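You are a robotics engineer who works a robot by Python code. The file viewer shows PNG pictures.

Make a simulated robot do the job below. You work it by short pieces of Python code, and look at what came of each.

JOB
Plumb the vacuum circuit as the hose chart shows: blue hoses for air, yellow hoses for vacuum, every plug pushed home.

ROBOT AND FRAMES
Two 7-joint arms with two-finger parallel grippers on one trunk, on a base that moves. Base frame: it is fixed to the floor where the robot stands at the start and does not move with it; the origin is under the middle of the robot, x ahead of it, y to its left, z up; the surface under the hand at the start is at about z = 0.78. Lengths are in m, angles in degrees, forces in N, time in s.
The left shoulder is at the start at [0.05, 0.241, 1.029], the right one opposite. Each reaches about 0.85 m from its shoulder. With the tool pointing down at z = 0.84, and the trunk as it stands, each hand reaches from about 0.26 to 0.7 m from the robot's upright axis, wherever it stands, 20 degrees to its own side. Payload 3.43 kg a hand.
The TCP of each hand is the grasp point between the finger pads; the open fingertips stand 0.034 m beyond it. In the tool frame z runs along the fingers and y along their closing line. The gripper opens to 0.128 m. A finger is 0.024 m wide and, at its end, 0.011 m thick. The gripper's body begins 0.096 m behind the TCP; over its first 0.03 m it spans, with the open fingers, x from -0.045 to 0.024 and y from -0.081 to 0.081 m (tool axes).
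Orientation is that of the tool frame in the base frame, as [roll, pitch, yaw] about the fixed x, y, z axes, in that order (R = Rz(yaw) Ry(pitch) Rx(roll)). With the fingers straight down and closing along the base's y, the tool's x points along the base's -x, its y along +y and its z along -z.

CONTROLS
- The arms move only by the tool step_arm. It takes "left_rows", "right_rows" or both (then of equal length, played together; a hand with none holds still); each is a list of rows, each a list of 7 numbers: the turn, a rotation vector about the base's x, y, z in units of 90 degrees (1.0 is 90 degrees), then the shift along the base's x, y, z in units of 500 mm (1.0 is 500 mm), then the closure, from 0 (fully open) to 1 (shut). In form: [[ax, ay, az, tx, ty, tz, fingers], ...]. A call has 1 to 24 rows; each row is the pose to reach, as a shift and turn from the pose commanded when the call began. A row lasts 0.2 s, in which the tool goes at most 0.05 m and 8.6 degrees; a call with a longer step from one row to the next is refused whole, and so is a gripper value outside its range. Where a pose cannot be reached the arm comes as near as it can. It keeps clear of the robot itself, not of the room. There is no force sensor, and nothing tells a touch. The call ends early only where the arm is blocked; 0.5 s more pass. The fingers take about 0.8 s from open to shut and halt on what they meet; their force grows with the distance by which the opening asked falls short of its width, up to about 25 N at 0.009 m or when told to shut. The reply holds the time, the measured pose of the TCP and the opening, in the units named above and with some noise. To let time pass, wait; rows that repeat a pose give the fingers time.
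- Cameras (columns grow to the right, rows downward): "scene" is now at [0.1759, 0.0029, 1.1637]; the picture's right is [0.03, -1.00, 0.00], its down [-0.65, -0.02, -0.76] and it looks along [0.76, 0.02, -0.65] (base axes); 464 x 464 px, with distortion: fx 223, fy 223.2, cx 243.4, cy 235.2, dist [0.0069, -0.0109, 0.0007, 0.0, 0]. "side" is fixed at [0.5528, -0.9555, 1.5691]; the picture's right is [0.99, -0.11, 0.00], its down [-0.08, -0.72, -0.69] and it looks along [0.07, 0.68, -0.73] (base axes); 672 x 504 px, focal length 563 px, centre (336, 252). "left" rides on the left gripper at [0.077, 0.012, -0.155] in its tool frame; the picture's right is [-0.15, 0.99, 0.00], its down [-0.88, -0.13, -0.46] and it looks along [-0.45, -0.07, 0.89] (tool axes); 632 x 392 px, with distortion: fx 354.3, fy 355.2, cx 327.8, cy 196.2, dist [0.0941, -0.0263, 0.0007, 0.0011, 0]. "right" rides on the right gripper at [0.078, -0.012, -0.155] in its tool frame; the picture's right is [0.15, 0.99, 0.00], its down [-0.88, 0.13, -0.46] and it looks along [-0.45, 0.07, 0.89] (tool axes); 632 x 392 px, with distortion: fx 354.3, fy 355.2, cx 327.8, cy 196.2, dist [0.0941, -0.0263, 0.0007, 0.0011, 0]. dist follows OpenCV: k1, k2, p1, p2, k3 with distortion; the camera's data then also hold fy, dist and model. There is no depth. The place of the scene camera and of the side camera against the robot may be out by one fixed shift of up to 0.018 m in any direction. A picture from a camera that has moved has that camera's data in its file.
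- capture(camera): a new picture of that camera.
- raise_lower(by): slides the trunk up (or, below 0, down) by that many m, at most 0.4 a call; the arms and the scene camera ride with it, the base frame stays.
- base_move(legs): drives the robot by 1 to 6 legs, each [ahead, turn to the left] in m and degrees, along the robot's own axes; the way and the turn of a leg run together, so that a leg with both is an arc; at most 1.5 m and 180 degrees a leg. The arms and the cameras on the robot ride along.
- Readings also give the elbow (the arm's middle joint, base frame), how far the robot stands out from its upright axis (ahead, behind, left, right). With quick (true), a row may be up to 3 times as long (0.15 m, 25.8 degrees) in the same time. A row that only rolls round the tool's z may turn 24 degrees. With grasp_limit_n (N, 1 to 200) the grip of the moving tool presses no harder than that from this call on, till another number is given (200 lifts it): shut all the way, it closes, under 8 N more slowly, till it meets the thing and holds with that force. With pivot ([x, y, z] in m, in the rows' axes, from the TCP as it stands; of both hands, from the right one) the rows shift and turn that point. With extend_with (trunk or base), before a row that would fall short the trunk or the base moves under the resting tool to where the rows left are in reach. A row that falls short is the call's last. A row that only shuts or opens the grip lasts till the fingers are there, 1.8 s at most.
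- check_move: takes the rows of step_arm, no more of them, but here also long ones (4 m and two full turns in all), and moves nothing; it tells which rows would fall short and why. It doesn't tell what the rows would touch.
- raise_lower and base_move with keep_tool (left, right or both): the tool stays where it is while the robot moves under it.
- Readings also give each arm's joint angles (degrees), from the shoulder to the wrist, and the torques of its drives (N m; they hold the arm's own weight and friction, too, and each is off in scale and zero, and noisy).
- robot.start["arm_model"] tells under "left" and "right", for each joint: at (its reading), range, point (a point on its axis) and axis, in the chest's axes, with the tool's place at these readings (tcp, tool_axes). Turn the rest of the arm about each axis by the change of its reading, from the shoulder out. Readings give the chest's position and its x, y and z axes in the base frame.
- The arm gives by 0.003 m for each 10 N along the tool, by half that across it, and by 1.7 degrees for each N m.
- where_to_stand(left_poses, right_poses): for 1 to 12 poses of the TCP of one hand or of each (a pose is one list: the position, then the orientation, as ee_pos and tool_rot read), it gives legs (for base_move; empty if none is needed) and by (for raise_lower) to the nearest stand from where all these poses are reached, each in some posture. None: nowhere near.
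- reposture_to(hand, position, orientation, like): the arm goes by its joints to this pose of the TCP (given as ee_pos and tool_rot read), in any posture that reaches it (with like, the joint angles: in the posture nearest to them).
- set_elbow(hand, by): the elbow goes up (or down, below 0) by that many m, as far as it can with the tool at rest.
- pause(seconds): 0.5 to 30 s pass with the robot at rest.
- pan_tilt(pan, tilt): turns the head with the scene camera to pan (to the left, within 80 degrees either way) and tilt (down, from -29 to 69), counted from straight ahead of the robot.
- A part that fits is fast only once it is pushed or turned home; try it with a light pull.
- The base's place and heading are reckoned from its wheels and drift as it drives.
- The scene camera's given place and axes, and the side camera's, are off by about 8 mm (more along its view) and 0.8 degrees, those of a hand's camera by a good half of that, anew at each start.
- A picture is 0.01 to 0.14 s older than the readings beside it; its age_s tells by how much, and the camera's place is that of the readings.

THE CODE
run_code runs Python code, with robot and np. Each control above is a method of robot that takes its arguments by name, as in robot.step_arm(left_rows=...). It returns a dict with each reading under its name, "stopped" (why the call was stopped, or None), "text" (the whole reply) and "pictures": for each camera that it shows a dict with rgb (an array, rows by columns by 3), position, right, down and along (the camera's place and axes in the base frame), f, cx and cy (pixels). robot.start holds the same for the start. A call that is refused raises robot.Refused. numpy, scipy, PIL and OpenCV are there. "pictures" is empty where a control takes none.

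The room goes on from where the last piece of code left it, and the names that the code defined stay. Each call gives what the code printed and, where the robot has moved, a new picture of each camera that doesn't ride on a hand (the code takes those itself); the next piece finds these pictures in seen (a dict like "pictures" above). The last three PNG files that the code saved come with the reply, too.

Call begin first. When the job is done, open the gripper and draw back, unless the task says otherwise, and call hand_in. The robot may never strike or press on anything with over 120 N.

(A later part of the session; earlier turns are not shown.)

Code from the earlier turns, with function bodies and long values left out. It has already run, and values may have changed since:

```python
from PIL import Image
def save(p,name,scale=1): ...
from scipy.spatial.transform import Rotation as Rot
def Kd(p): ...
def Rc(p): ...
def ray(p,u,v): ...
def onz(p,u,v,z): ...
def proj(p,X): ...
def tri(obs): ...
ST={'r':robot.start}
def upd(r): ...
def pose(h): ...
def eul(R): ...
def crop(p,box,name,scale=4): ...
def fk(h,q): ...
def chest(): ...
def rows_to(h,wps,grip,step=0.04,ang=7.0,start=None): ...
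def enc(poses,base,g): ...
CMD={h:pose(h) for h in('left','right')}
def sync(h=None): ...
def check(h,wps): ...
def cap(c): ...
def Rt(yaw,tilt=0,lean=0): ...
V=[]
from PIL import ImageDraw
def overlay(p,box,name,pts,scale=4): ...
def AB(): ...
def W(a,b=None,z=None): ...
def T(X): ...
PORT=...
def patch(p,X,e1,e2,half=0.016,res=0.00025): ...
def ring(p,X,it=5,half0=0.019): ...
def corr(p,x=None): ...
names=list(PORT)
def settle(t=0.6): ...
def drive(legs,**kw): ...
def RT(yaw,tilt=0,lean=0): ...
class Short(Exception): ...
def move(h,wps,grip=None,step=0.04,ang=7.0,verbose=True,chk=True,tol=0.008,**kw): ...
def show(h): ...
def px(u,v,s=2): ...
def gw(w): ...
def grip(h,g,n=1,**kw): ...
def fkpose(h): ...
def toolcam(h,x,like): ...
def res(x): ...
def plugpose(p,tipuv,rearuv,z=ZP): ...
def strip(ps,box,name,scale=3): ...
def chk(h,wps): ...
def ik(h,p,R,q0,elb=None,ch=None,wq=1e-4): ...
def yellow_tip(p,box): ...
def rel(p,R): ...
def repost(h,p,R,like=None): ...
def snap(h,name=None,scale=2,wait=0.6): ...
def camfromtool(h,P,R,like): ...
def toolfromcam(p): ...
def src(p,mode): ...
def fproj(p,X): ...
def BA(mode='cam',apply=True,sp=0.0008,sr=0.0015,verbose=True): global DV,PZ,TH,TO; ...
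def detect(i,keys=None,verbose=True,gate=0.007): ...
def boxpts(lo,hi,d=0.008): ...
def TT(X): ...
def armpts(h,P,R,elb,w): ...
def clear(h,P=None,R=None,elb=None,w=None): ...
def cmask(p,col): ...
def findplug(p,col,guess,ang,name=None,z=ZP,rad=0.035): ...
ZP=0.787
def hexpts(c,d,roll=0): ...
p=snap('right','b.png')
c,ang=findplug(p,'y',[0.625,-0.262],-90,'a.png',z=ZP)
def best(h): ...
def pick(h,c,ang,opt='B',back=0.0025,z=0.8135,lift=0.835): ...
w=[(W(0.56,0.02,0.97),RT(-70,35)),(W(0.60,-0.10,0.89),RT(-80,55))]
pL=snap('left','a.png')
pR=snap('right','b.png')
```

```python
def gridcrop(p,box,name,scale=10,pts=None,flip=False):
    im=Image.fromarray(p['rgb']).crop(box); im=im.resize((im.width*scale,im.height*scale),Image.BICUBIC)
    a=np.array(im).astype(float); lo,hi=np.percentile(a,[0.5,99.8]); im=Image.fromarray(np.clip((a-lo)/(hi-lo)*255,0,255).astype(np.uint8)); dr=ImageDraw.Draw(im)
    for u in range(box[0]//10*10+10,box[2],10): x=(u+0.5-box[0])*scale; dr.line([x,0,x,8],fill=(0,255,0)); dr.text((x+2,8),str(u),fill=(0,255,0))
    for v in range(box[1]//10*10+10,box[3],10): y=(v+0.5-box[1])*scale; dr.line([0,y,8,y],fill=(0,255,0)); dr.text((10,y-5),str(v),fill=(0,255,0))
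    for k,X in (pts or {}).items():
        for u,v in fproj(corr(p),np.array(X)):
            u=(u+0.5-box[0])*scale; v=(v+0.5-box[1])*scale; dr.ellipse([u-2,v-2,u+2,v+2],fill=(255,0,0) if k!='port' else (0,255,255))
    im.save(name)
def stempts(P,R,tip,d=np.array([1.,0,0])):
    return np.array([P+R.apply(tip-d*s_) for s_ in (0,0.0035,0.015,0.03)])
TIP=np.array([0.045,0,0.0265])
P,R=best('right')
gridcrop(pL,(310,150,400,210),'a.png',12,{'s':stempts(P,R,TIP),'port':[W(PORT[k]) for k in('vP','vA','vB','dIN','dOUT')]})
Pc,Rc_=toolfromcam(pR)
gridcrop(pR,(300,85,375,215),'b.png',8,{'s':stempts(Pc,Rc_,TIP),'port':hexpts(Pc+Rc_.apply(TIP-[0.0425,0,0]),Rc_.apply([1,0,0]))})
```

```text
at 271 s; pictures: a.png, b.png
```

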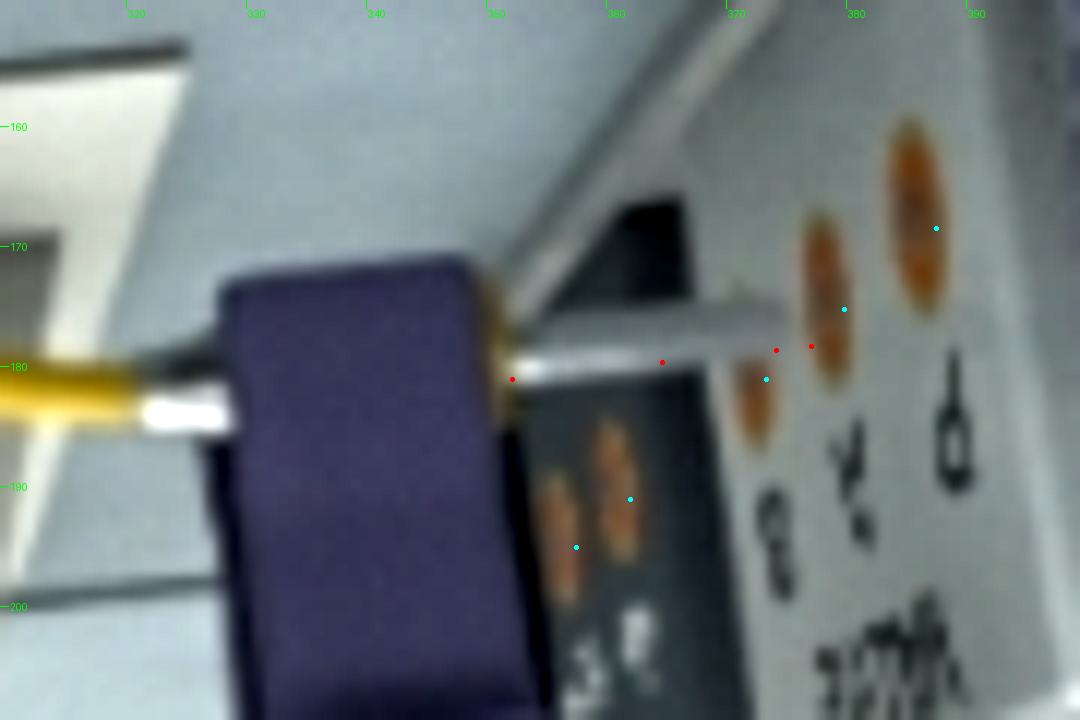

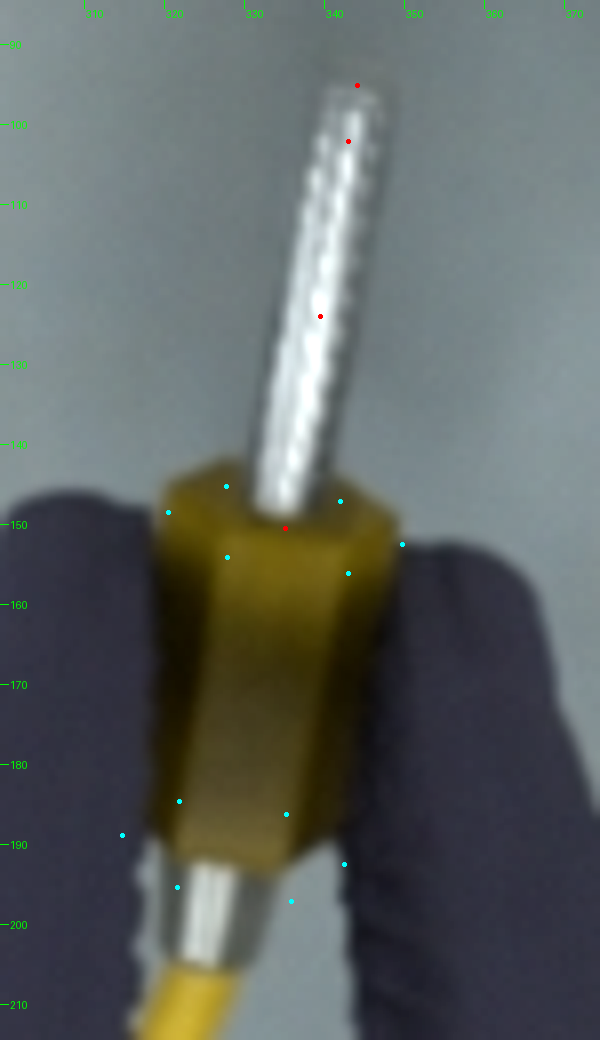

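```python
TIP=np.array([0.0455,0,0.0272])
def held(h):
    w_=ST['r'][h+'_gripper_width']
    if w_<0.012: raise Short('plug lost')
move('right',[(W(0.66,-0.34,0.93),RT(-190)),(W(0.683,-0.38,0.97),RT(-200))],step=0.01,ang=3); print(clear('right')); held('right')
move('right',[(W(0.685,-0.52,0.97),RT(-200))],step=0.01,ang=3); print(clear('right')); held('right')
move('right',[(W(0.685,-0.69,0.97),RT(-200))],step=0.01,ang=3); print(clear('right')); held('right')
pL=snap('left','a.png'); pR=snap('right','b.png')
```

```text
right t 274.6 T [ 0.6837 -0.3817  0.9703] w 0.0155 err mm [ 0.7 -1.7  0.3] deg [ 0.1 -0.1  0.2] q [101.0, 5.7, -108.4, 64.8, -72.5, 79.4, 72.4] elb [ 0.485 -0.607  1.255]
{'body': 38, 'fing_m': 35}
right t 278.1 T [ 0.6848 -0.521   0.9695] w 0.0155 err mm [-0.2 -1.  -0.5] deg [-0.  -0.1  0.2] q [103.9, 25.6, -111.8, 76.3, -73.8, 78.1, 63.3] elb [ 0.459 -0.709  1.264]
{'body': 36, 'fing': 59, 'fing_m': 28}
right t 282.0 T [ 0.6856 -0.6906  0.9712] w 0.0155 err mm [ 0.6 -0.6  1.2] deg [-0.  -0.1  0.2] q [104.7, 43.1, -114.2, 72.5, -75.4, 80.1, 42.6] elb [ 0.406 -0.788  1.254]
{'body': 38, 'fing': 59, 'fing_m': 31}
view 51
view 52
at 283 s; pictures: scene, side, a.png, b.png
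```

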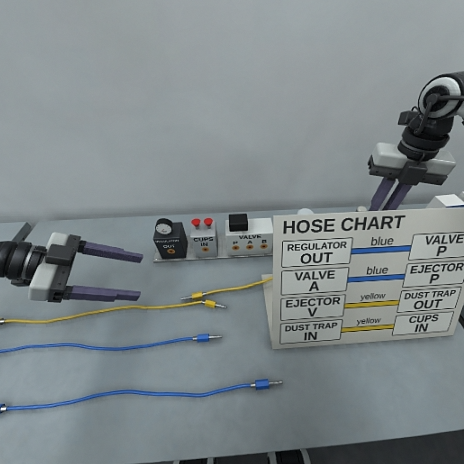

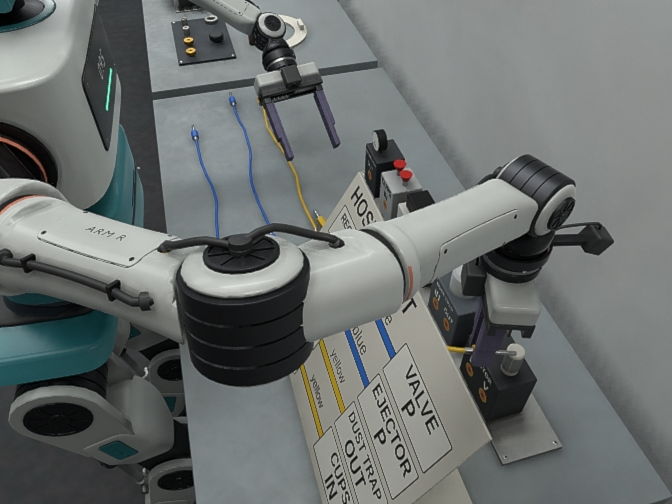

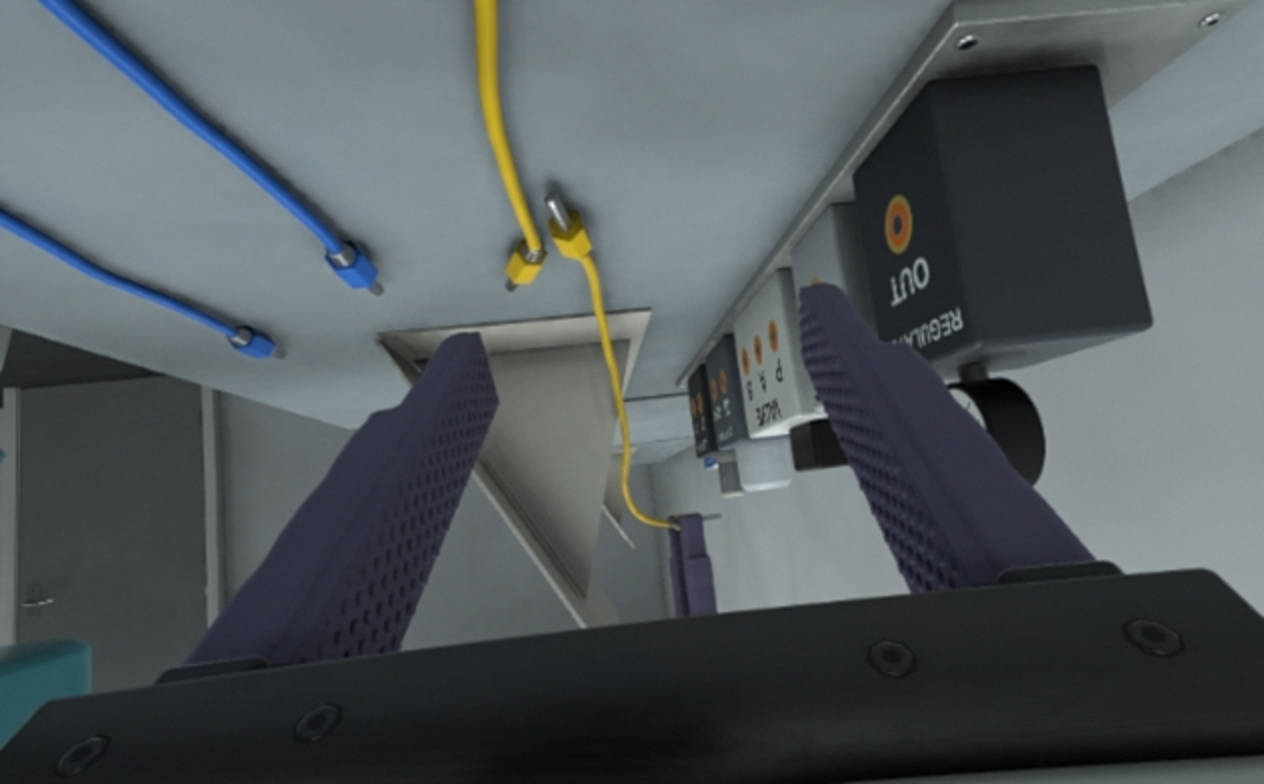

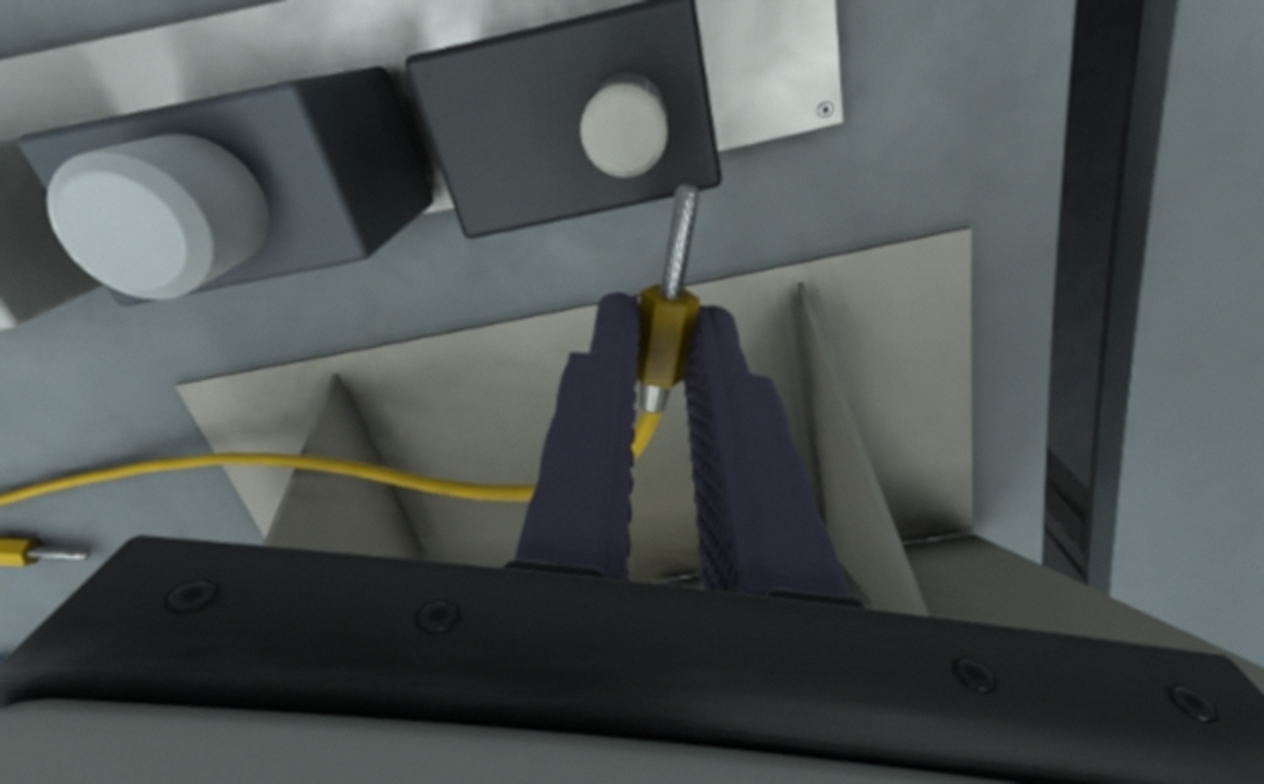

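```python
def tcp_for(port,gap,R=None,db=0,dz=0,tip=None):
    R=R or RT(180); tip=TIP if tip is None else tip
    return W(PORT[port][0]-gap,PORT[port][1]+db,PORT[port][2]+dz)-R.apply(tip),R
move('left',[(W(0.62,-0.20,0.91),RT(-84,55)),(W(0.63,-0.30,0.895),RT(-84,55))],grip=gw(0.075),step=0.02); print(clear('left'))
move('right',[tcp_for('eV',0.0,RT(-185,6),dz=0.10),tcp_for('eV',0.006,RT(180,6),dz=0.06)],step=0.008,ang=3); print(clear('right')); held('right')
move('right',[tcp_for('eV',0.006,RT(180,4),dz=0.02)],step=0.008,ang=3); print(clear('right'))
move('right',[tcp_for('eV',0.004)],step=0.005,ang=2); print(clear('right')); held('right')
pL=snap('left','c.png'); pR=snap('right','b.png')
def sideview(port,name='a.png',h='right',p=None,hw=(45,28),scale=12):
    p=p or snap('left' if h=='right' else 'right',wait=0)
    P,R=best(h); u,v=fproj(corr(p),W(PORT[port]))[0]; u=int(u);v=int(v)
    gridcrop(p,(u-hw[0],v-hw[1],u+hw[0]//2,v+hw[1]),name,scale,{'s':stempts(P,R,TIP,TD),'port':[W(PORT[k]) for k in names]})
    print('tip-port mm',((T(P+R.apply(TIP))-PORT[port])*1000).round(1)); return p
TD=np.array([1.,0,0])
sideview('eV',p=pL)
```

```text
left t 286.1 T [ 0.6309 -0.3014  0.8956] w 0.0751 err mm [ 0.9 -1.4  0.6] deg [-0.1  0.   0.1] q [80.8, 46.9, -108.6, 96.8, 139.4, -26.2, -73.3] elb [0.442 0.106 1.158]
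{'body_m': 30, 'fing_m': 25}
right t 289.0 T [ 0.6634 -0.6925  0.9143] w 0.0155 err mm [ 0.8 -0.4 -0.8] deg [-0.   0.1  0.3] q [98.0, 42.4, -113.8, 70.8, -75.7, 80.4, 21.9] elb [ 0.416 -0.784  1.222]
{'neck': 42, 'body': 24, 'fing_m': 39}
right t 290.6 T [ 0.6622 -0.6926  0.8735] w 0.0155 err mm [ 0.7 -0.5 -0.1] deg [-0.2 -0.  -0. ] q [93.4, 43.0, -114.7, 72.3, -78.9, 73.2, 23.4] elb [ 0.412 -0.788  1.21 ]
{'fore': 45, 'wrist': 48, 'neck': 26, 'body': 28, 'fing': 57, 'fing_m': 36}
right t 291.8 T [ 0.6623 -0.6927  0.8497] w 0.0155 err mm [ 0.8 -0.6 -0.7] deg [-0.1 -0.1 -0.1] q [91.5, 45.0, -115.3, 75.7, -82.7, 66.8, 25.9] elb [ 0.403 -0.793  1.204]
{'fore': 21, 'wrist': 20, 'neck': 14, 'body': 32, 'body_m': 50, 'fing': 56, 'fing_m': 36}
view 53
view 54
tip-port mm [-3.1 -0.4  0.4]
at 293 s; pictures: scene, side, c.png, b.png, a.png
```

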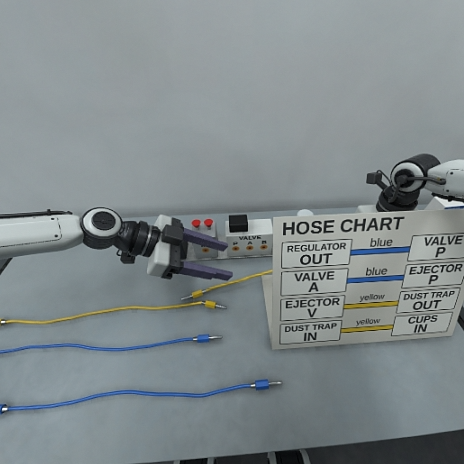

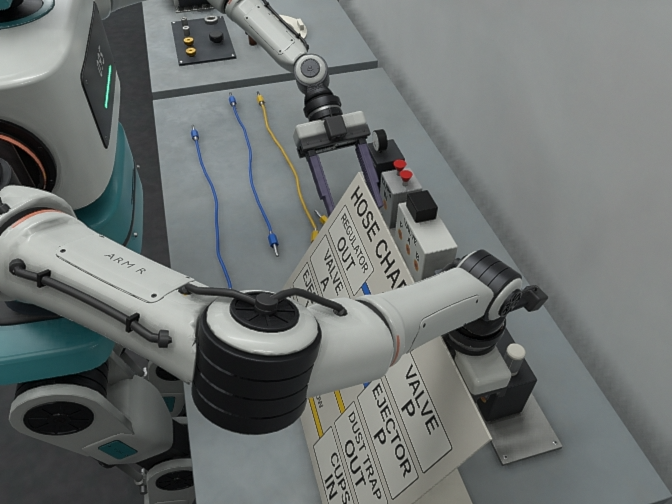

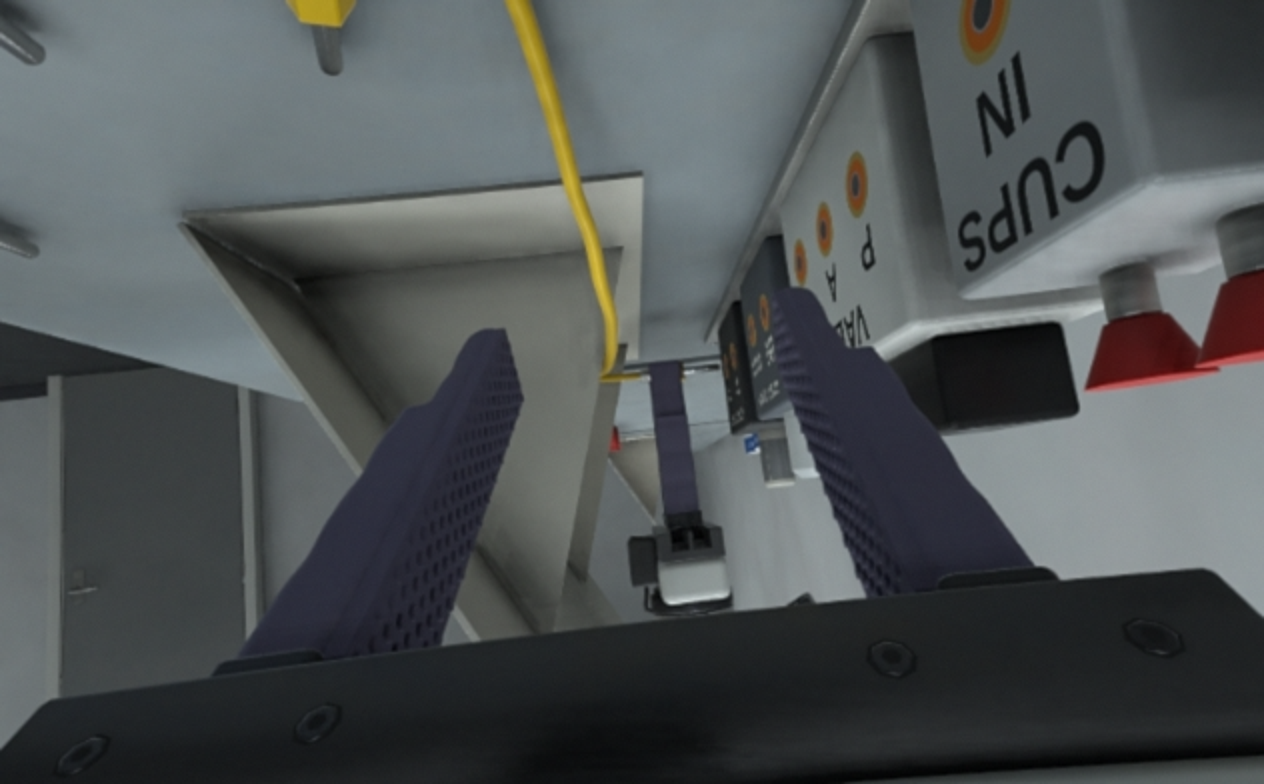

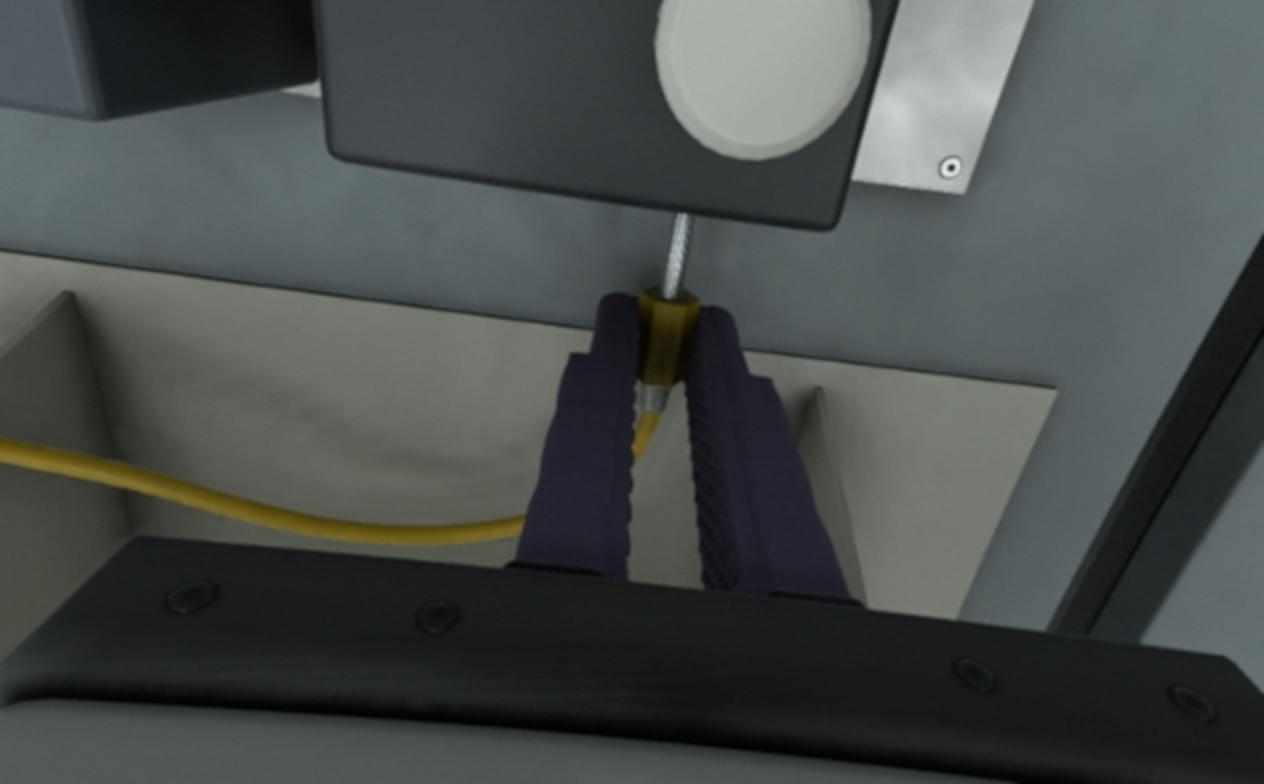

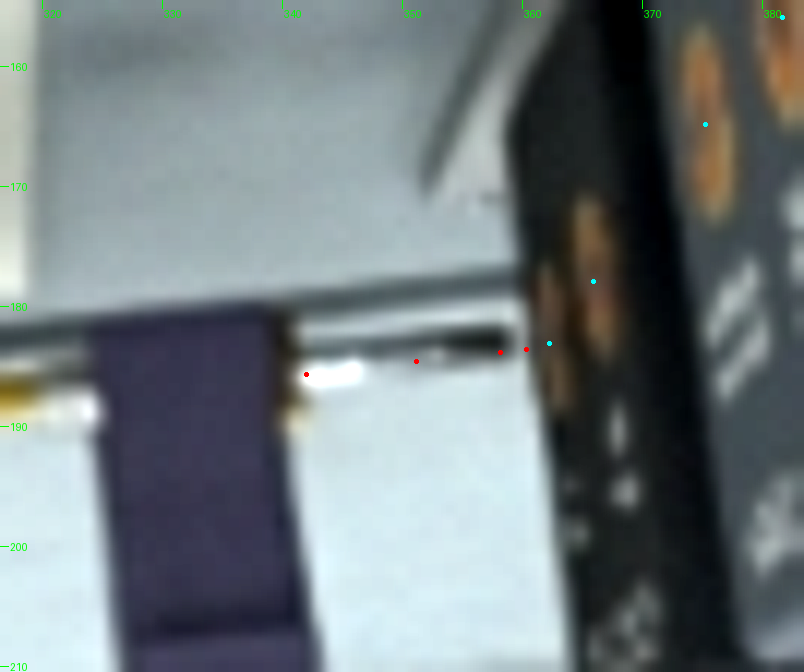

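```python
for n,o in {'eL':[(52,467,238),(54,328,158),(38,734,229)],'eR':[(52,721,184),(54,837,232),(38,581,244)]}.items():
    X,e=tri([(corr(V[i]),*px(u,v)) for i,u,v in o]); print(n,T(X),e)
pc=corr(V[54])
for zt in (0.875,0.878):
    l=T(onz(pc,*px(326,158),zt)); r_=T(onz(pc,*px(838,232),zt)); print(l,r_,(l+r_)/2)
print('stem',T(onz(pc,*px(684,216),0.8235)),T(onz(pc,*px(672,290),0.8235)), 'ports mid',(PORT['eP'][1]+PORT['eV'][1])/2,PORT['eV'])
```

```text
eL [ 0.7129 -0.6233  0.877 ] [array([-1.8,  0.2]), array([-0.9, -1.4]), array([-1.2, -0.5])]
eR [ 0.7129 -0.7167  0.8773] [array([-0.5,  0.4]), array([-2.9, -0.5]), array([-1.1,  0.4])]
[ 0.712  -0.6224  0.875 ] [ 0.7124 -0.7187  0.875 ] [ 0.7122 -0.6706  0.875 ]
[ 0.7126 -0.6236  0.878 ] [ 0.713  -0.7178  0.878 ] [ 0.7128 -0.6707  0.878 ]
stem [ 0.6997 -0.6927  0.8235] [ 0.6791 -0.6927  0.8235] ports mid -0.6702958899222049 [0.711, np.float64(-0.6921275099084055), np.float64(0.8232481538594256)]
at 293 s; pictures: none, as the robot has not moved
```

```python
def push(h,port,depths,db=0,dz=0,R=None,lag=0.003,name='b.png',step=0.002):
    ps=[]
    for d in depths:
        P,R_=tcp_for(port,-d,R,db,dz)
        move(h,[(P,R_)],step=step,verbose=False,chk=False)
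        Pb,Rb=best(h); e=T(Pb)-T(P)
        print(f'depth {d*1000:.0f} err',(e*1000).round(1),'rot',np.degrees((Rb*R_.inv()).as_rotvec()).round(1),'w',ST['r'][h+'_gripper_width'],'tq',ST['r'][h+'_joint torques'])
        p=cap(h); ps.append(p)
        if -e[0]>lag or ST['r'][h+'_gripper_width']<0.012: print('halt'); break
    strip(ps[-6:],(295,85,370,225),name,4)
push('right','eV',[-0.001,0.002,0.005,0.008,0.011],db=0,dz=-0.0005)
sideview('eV')
```

```text
depth -1 err [ 0.9 -0.2 -0.4] rot [ 0.   0.  -0.1] w 0.0155 tq [16.71, -0.57, 5.63, 0.54, -0.08, 0.01, 0.09]
depth 2 err [0.2 0.2 0.3] rot [-0.1 -0.   0. ] w 0.0155 tq [15.97, -0.74, 6.0, 0.27, -0.01, -0.08, -0.05]
depth 5 err [-2.   0.4 -0.2] rot [-0.1  0.3  0.1] w 0.0155 tq [17.47, -0.75, 6.65, -0.59, -0.52, -1.18, 0.07]
depth 8 err [ 1.  -0.2  1.2] rot [ 0.  -0.3  0.1] w 0.0155 tq [15.37, -0.39, 5.56, 0.14, -0.06, -0.23, 0.05]
depth 11 err [ 0.6 -0.3  1.6] rot [ 0.  -0.3  0. ] w 0.0155 tq [16.08, -0.8, 5.24, 0.1, -0.14, -0.42, 0.09]
view 55
tip-port mm [11.7 -0.3  1.4]
at 297 s; pictures: scene, side, b.png, a.png
```

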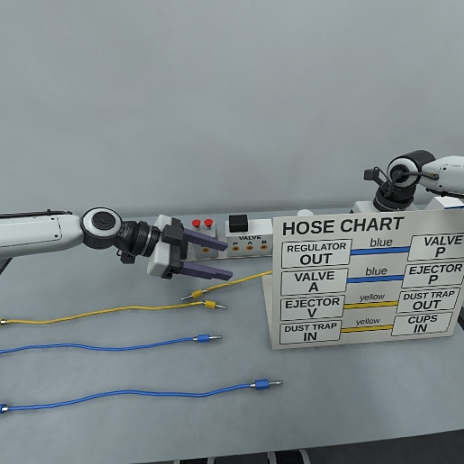

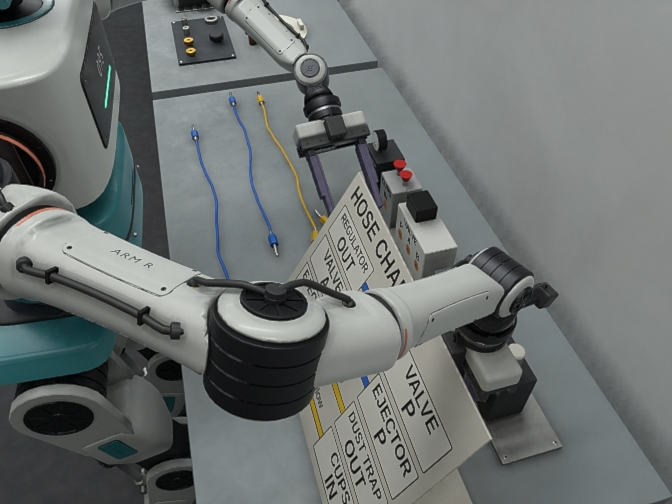

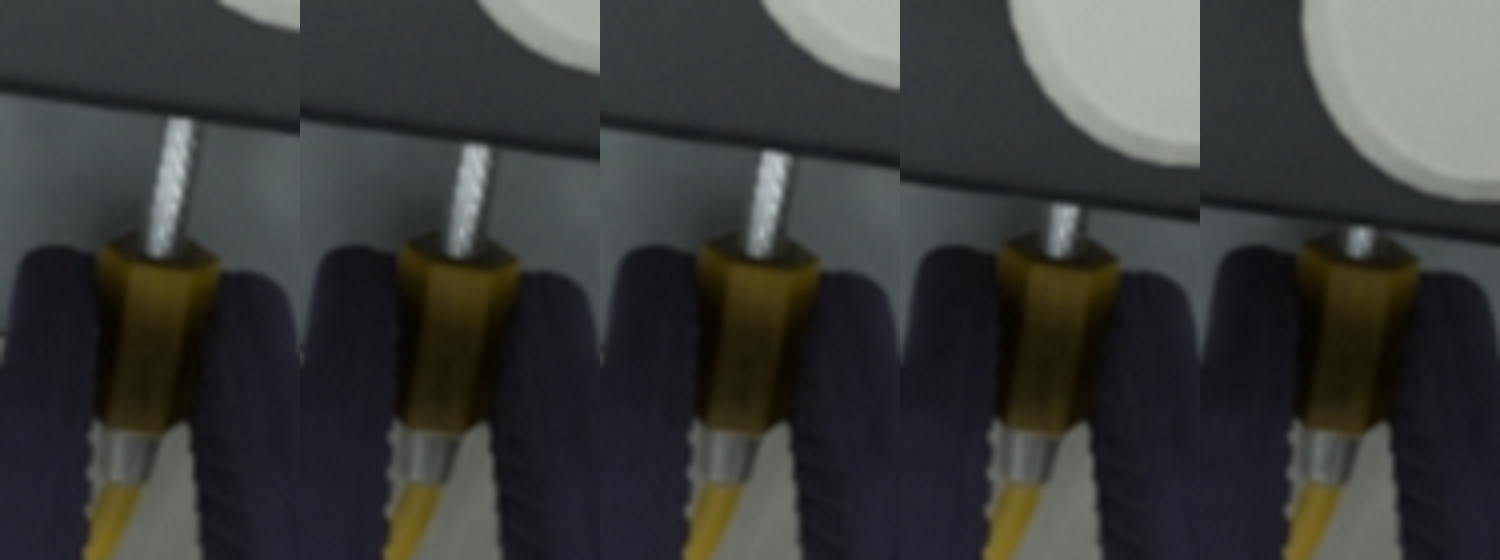

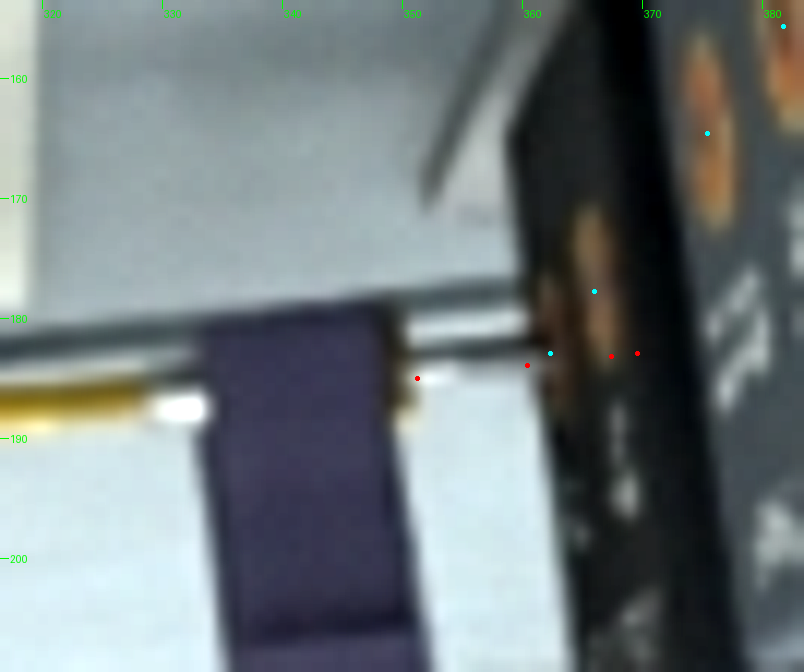

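```python
push('right','eV',[0.015,0.019,0.022,0.025,0.028,0.030],db=0,dz=0.001)
sideview('eV')
```

```text
depth 15 err [-0.4 -0.8  0.7] rot [-0.1 -0.   0.1] w 0.0155 tq [17.77, -0.22, 5.84, 0.22, -0.37, -0.78, 0.05]
depth 19 err [ 0.1 -0.4 -0.1] rot [0.  0.1 0.1] w 0.0155 tq [17.51, -0.88, 6.13, -0.76, -0.39, -0.84, 0.12]
depth 22 err [-2.6 -0.2  0.7] rot [-0.1  0.2 -0.1] w 0.0155 tq [18.3, -1.44, 6.09, -0.08, -0.36, -1.39, 0.07]
depth 25 err [-4.  -0.3  0.7] rot [-0.1  0.4  0. ] w 0.0155 tq [18.73, -1.21, 6.79, -1.38, -0.83, -2.09, 0.02]
halt
view 56
tip-port mm [20.8 -0.3  1.3]
at 300 s; pictures: scene, side, b.png, a.png
```

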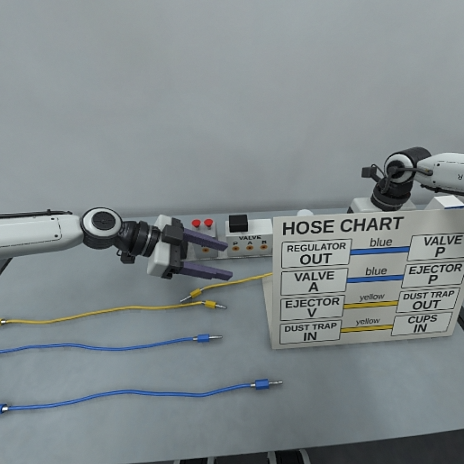

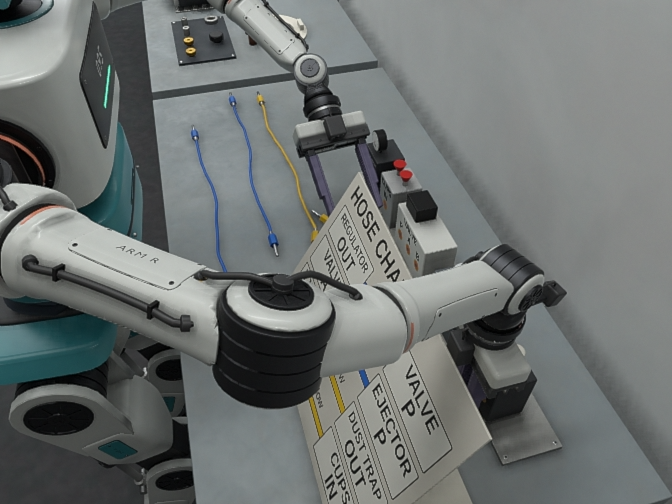

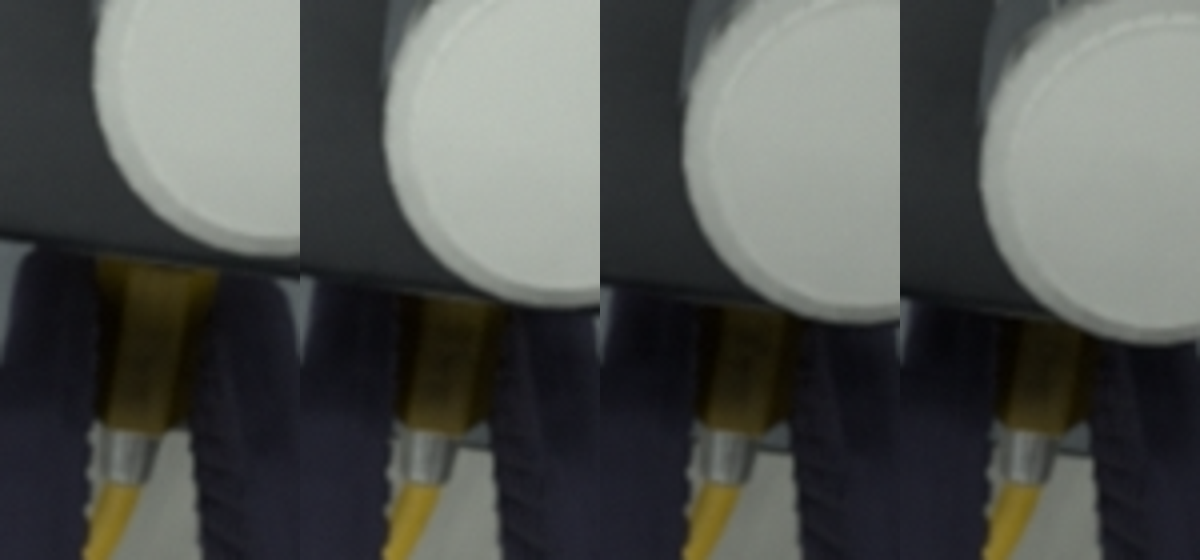

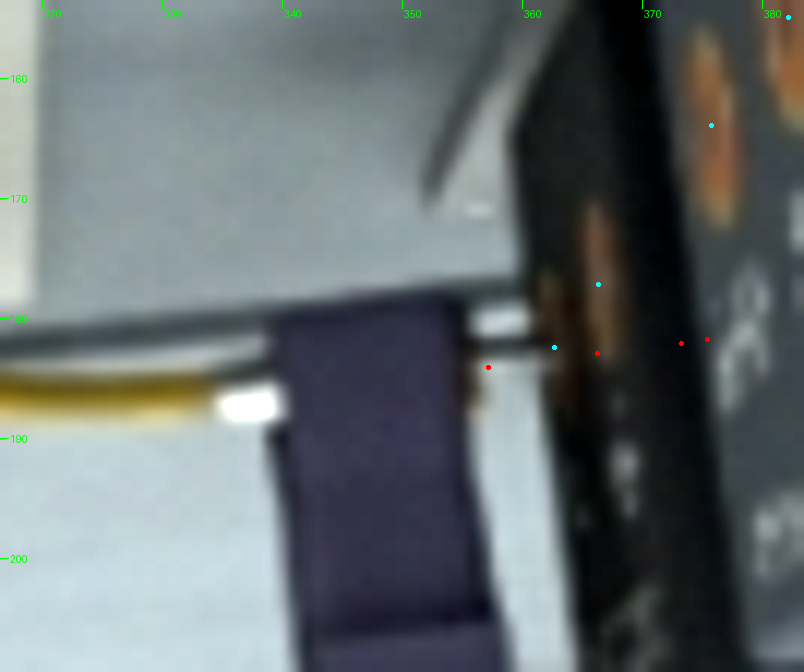

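```python
push('right','eV',[0.027,0.029,0.031,0.033,0.035,0.037],db=0,dz=0.001,lag=0.0085)
sideview('eV')
```

```text
depth 27 err [-5.4  0.4  0.7] rot [-0.2  0.7  0.1] w 0.0155 tq [19.73, -1.53, 7.19, -2.04, -1.11, -2.67, 0.05]
depth 29 err [-3.4 -0.3  0.2] rot [-0.2  0.4 -0. ] w 0.0155 tq [18.68, -1.15, 6.65, -1.55, -0.77, -1.95, 0.03]
depth 31 err [-3.8  0.2  0.1] rot [-0.2  0.5  0.1] w 0.0155 tq [18.95, -0.75, 6.38, -1.04, -0.92, -2.08, 0.09]
depth 33 err [-3.4 -0.1  0.3] rot [-0.2  0.4  0.2] w 0.0155 tq [18.32, -0.71, 6.01, -1.57, -0.76, -1.97, 0.04]
depth 35 err [-4.5  0.5  1.1] rot [-0.2  0.5  0.3] w 0.0155 tq [19.33, -0.92, 6.63, -1.56, -0.83, -2.02, 0.04]
depth 37 err [-5.9  0.2  1.4] rot [-0.2  0.8  0.2] w 0.0155 tq [20.21, -1.66, 7.47, -1.75, -0.98, -3.1, 0.11]
view 57
tip-port mm [30.7  0.3  1.8]
at 303 s; pictures: scene, side, b.png, a.png
```

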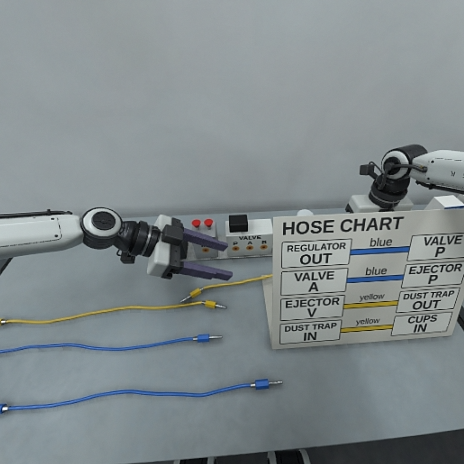

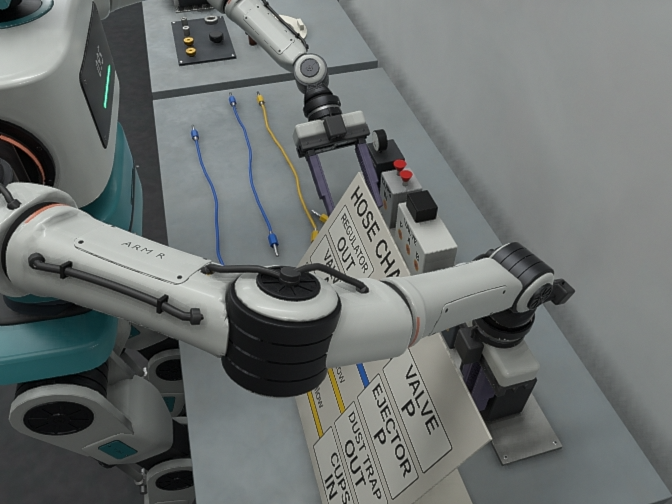

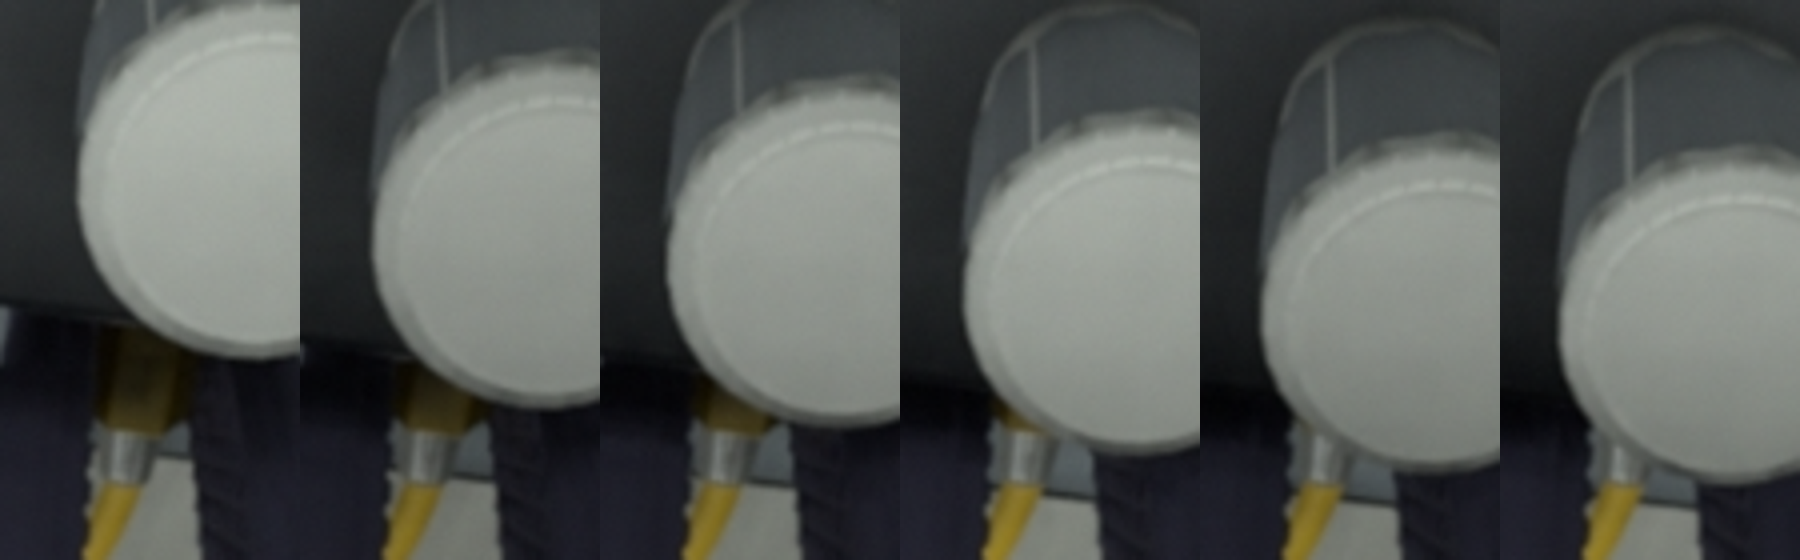

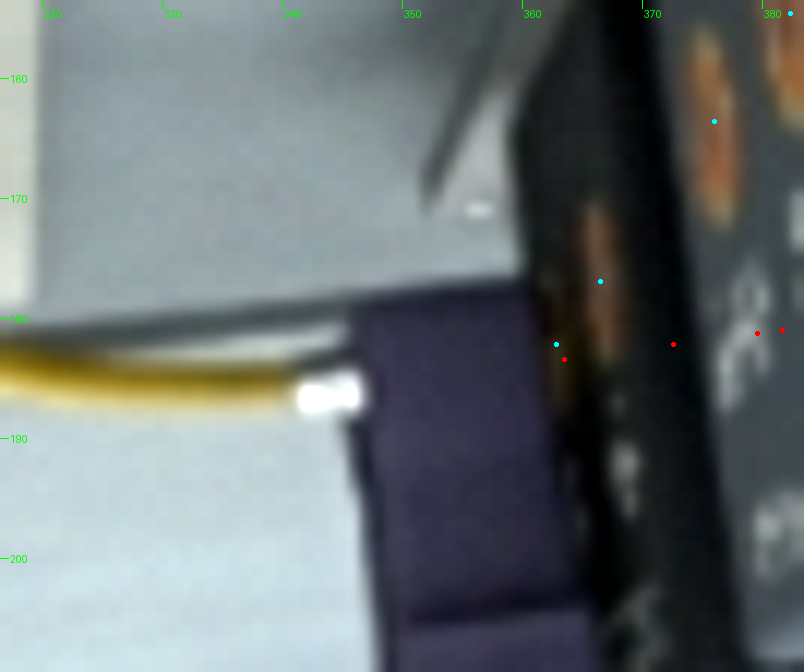

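```python
push('right','eV',[0.039,0.041],db=0,dz=0.001,lag=0.012,name='b.png')
push('right','eV',[0.031,0.028,0.026],db=0,dz=0.001,lag=0.012,name='c.png')
sideview('eV')
```

```text
right t 303.1 T [ 0.6961 -0.6927  0.8522] w 0.0156 err mm [-8.4 -0.5  0.8] deg [-0.1  0.9  0.1] q [88.8, 37.6, -112.8, 61.5, -78.8, 69.9, 18.6] elb [ 0.428 -0.764  1.192]
Traceback (most recent call last):
  File "code67", line 2, in <module>
    push('right','eV',[0.039,0.041],db=0,dz=0.001,lag=0.012,name='b.png')
    ~~~~^^^^^^^^^^^^^^^^^^^^^^^^^^^^^^^^^^^^^^^^^^^^^^^^^^^^^^^^^^^^^^^^^
  File "code64", line 6, in push
    move(h,[(P,R_)],step=step,verbose=False,chk=False)
    ~~~~^^^^^^^^^^^^^^^^^^^^^^^^^^^^^^^^^^^^^^^^^^^^^^
  File "code17", line 20, in move
    show(h); settle(0.5); sync(h); raise Short('fell short/stopped: '+str(r['stopped']))
                                   ^^^^^^^^^^^^^^^^^^^^^^^^^^^^^^^^^^^^^^^^^^^^^^^^^^^^^
Short: fell short/stopped: None
at 304 s; pictures: scene, side
```

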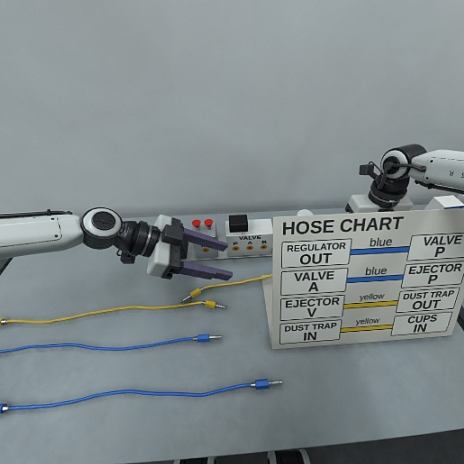

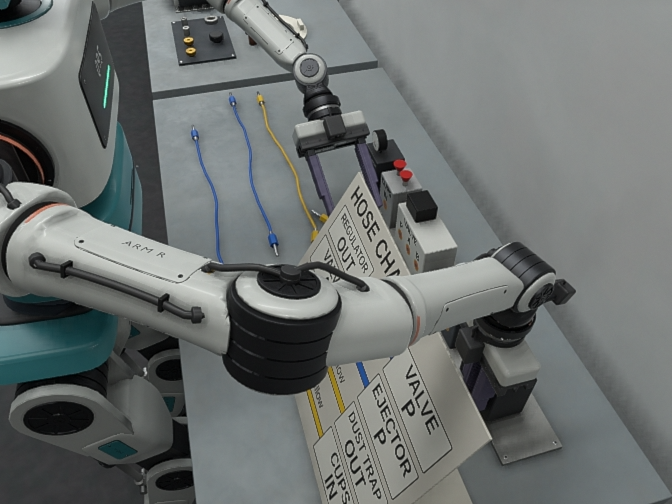

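```python
CMD['right']=tcp_for('eV',-0.039,None,0,0.001)
def push(h,port,depths,db=0,dz=0,R=None,lag=0.003,name='b.png',step=0.002):
    ps=[]
    for d in depths:
        P,R_=tcp_for(port,-d,R,db,dz)
        move(h,[(P,R_)],step=step,verbose=False,chk=False,tol=0.03)
        Pb,Rb=best(h); e=T(Pb)-T(P); tq=ST['r'][h+'_joint torques']
        print(f'aim {d*1000:.0f} at {(d+e[0])*1000:.1f} err',(e*1000).round(1),'rot',np.degrees((Rb*R_.inv()).as_rotvec()).round(1),'w',ST['r'][h+'_gripper_width'],'F~',round(np.hypot(tq[4],tq[5])/0.263,1),tq[4:])
        p=cap(h); ps.append(p)
        if -e[0]>lag or ST['r'][h+'_gripper_width']<0.012: print('halt'); break
    if name: strip(ps[-6:],(295,85,370,225),name,4)
    return d+e[0]
push('right','eV',[0.031,0.028,0.026,0.0305],db=0,dz=0.001,lag=0.012,name='c.png')
```

```text
aim 31 at 30.7 err [-0.3 -0.8 -0. ] rot [-0.1  0.1  0.1] w 0.0155 F~ 2.4 [-0.12, -0.61, 0.09]
aim 28 at 30.8 err [ 2.8 -1.  -0.4] rot [ 0.1 -0.4  0. ] w 0.0155 F~ 5.1 [0.59, 1.21, 0.09]
aim 26 at 30.5 err [ 4.5 -1.1 -0.7] rot [ 0.1 -0.6 -0. ] w 0.0155 F~ 7.9 [0.86, 1.89, 0.12]
aim 30 at 30.2 err [-0.3 -0.6 -0.1] rot [ 0.1 -0.   0. ] w 0.0155 F~ 0.4 [0.09, 0.07, 0.04]
at 307 s; pictures: scene, side, c.png
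```

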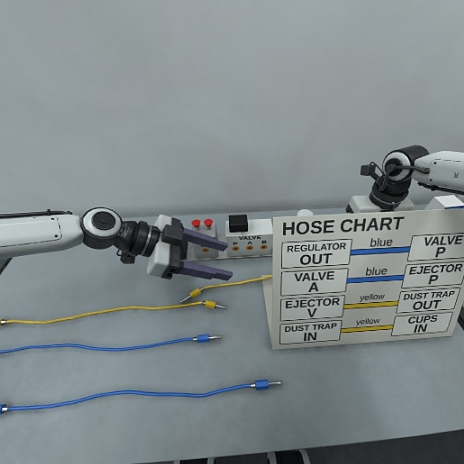

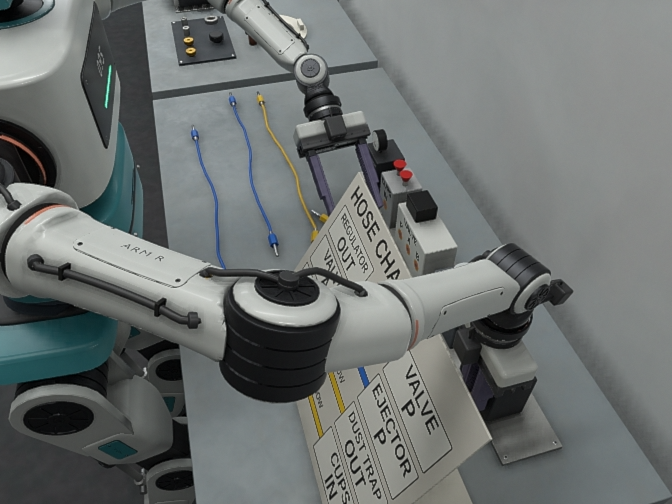

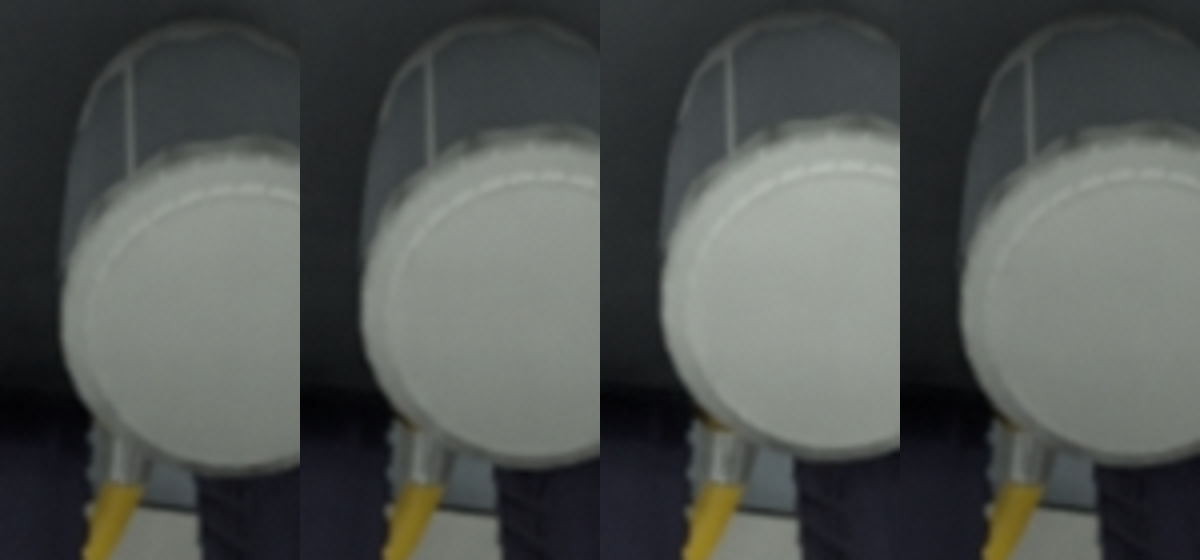

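```python
push('right','eV',[0.037,0.0312],db=-0.0003,dz=0.001,lag=0.012,name=None)
def release(h,port,dz=0.001,db=0,R=None,up=0.12):
    grip(h,gw(0.028))
    move(h,[tcp_for(port,-0.024,R,db,dz+0.002),tcp_for(port,-0.022,R,db,dz+0.03)],step=0.006,verbose=False)
    move(h,[tcp_for(port,-0.020,R,db,dz+up)],step=0.02); print(clear(h))
release('right','eV')
pL=snap('left'); u,v=fproj(corr(pL),W(PORT['eV']))[0].astype(int); gridcrop(pL,(u-45,v-28,u+22,v+28),'a.png',12)
snap('right','b.png')
```

```text
aim 37 at 31.0 err [-6.  -0.3  0.2] rot [-0.   0.7  0.2] w 0.0155 F~ 11.6 [-1.57, -2.62, 0.13]
aim 31 at 30.5 err [-0.7 -0.1 -0.1] rot [-0.1  0.3  0.1] w 0.0155 F~ 2.3 [-0.28, -0.54, 0.12]
right t 309.3 T [ 0.6976 -0.6926  0.8508] w 0.0275 err mm [ 0.9 -0.2 -0.6] deg [-0.   0.3  0.1] q [89.0, 38.6, -112.7, 63.2, -79.7, 69.1, 19.6] elb [ 0.426 -0.767  1.193]
right t 312.5 T [ 0.6866 -0.6921  0.9738] w 0.0275 err mm [1.1 0.  2.4] deg [-0.   0.3  0.1] q [103.8, 43.5, -112.0, 72.4, -76.6, 81.5, 22.7] elb [ 0.404 -0.786  1.252]
{'body': 44, 'fing_m': 37}
view 58
view 59
at 314 s; pictures: scene, side, a.png, b.png
```

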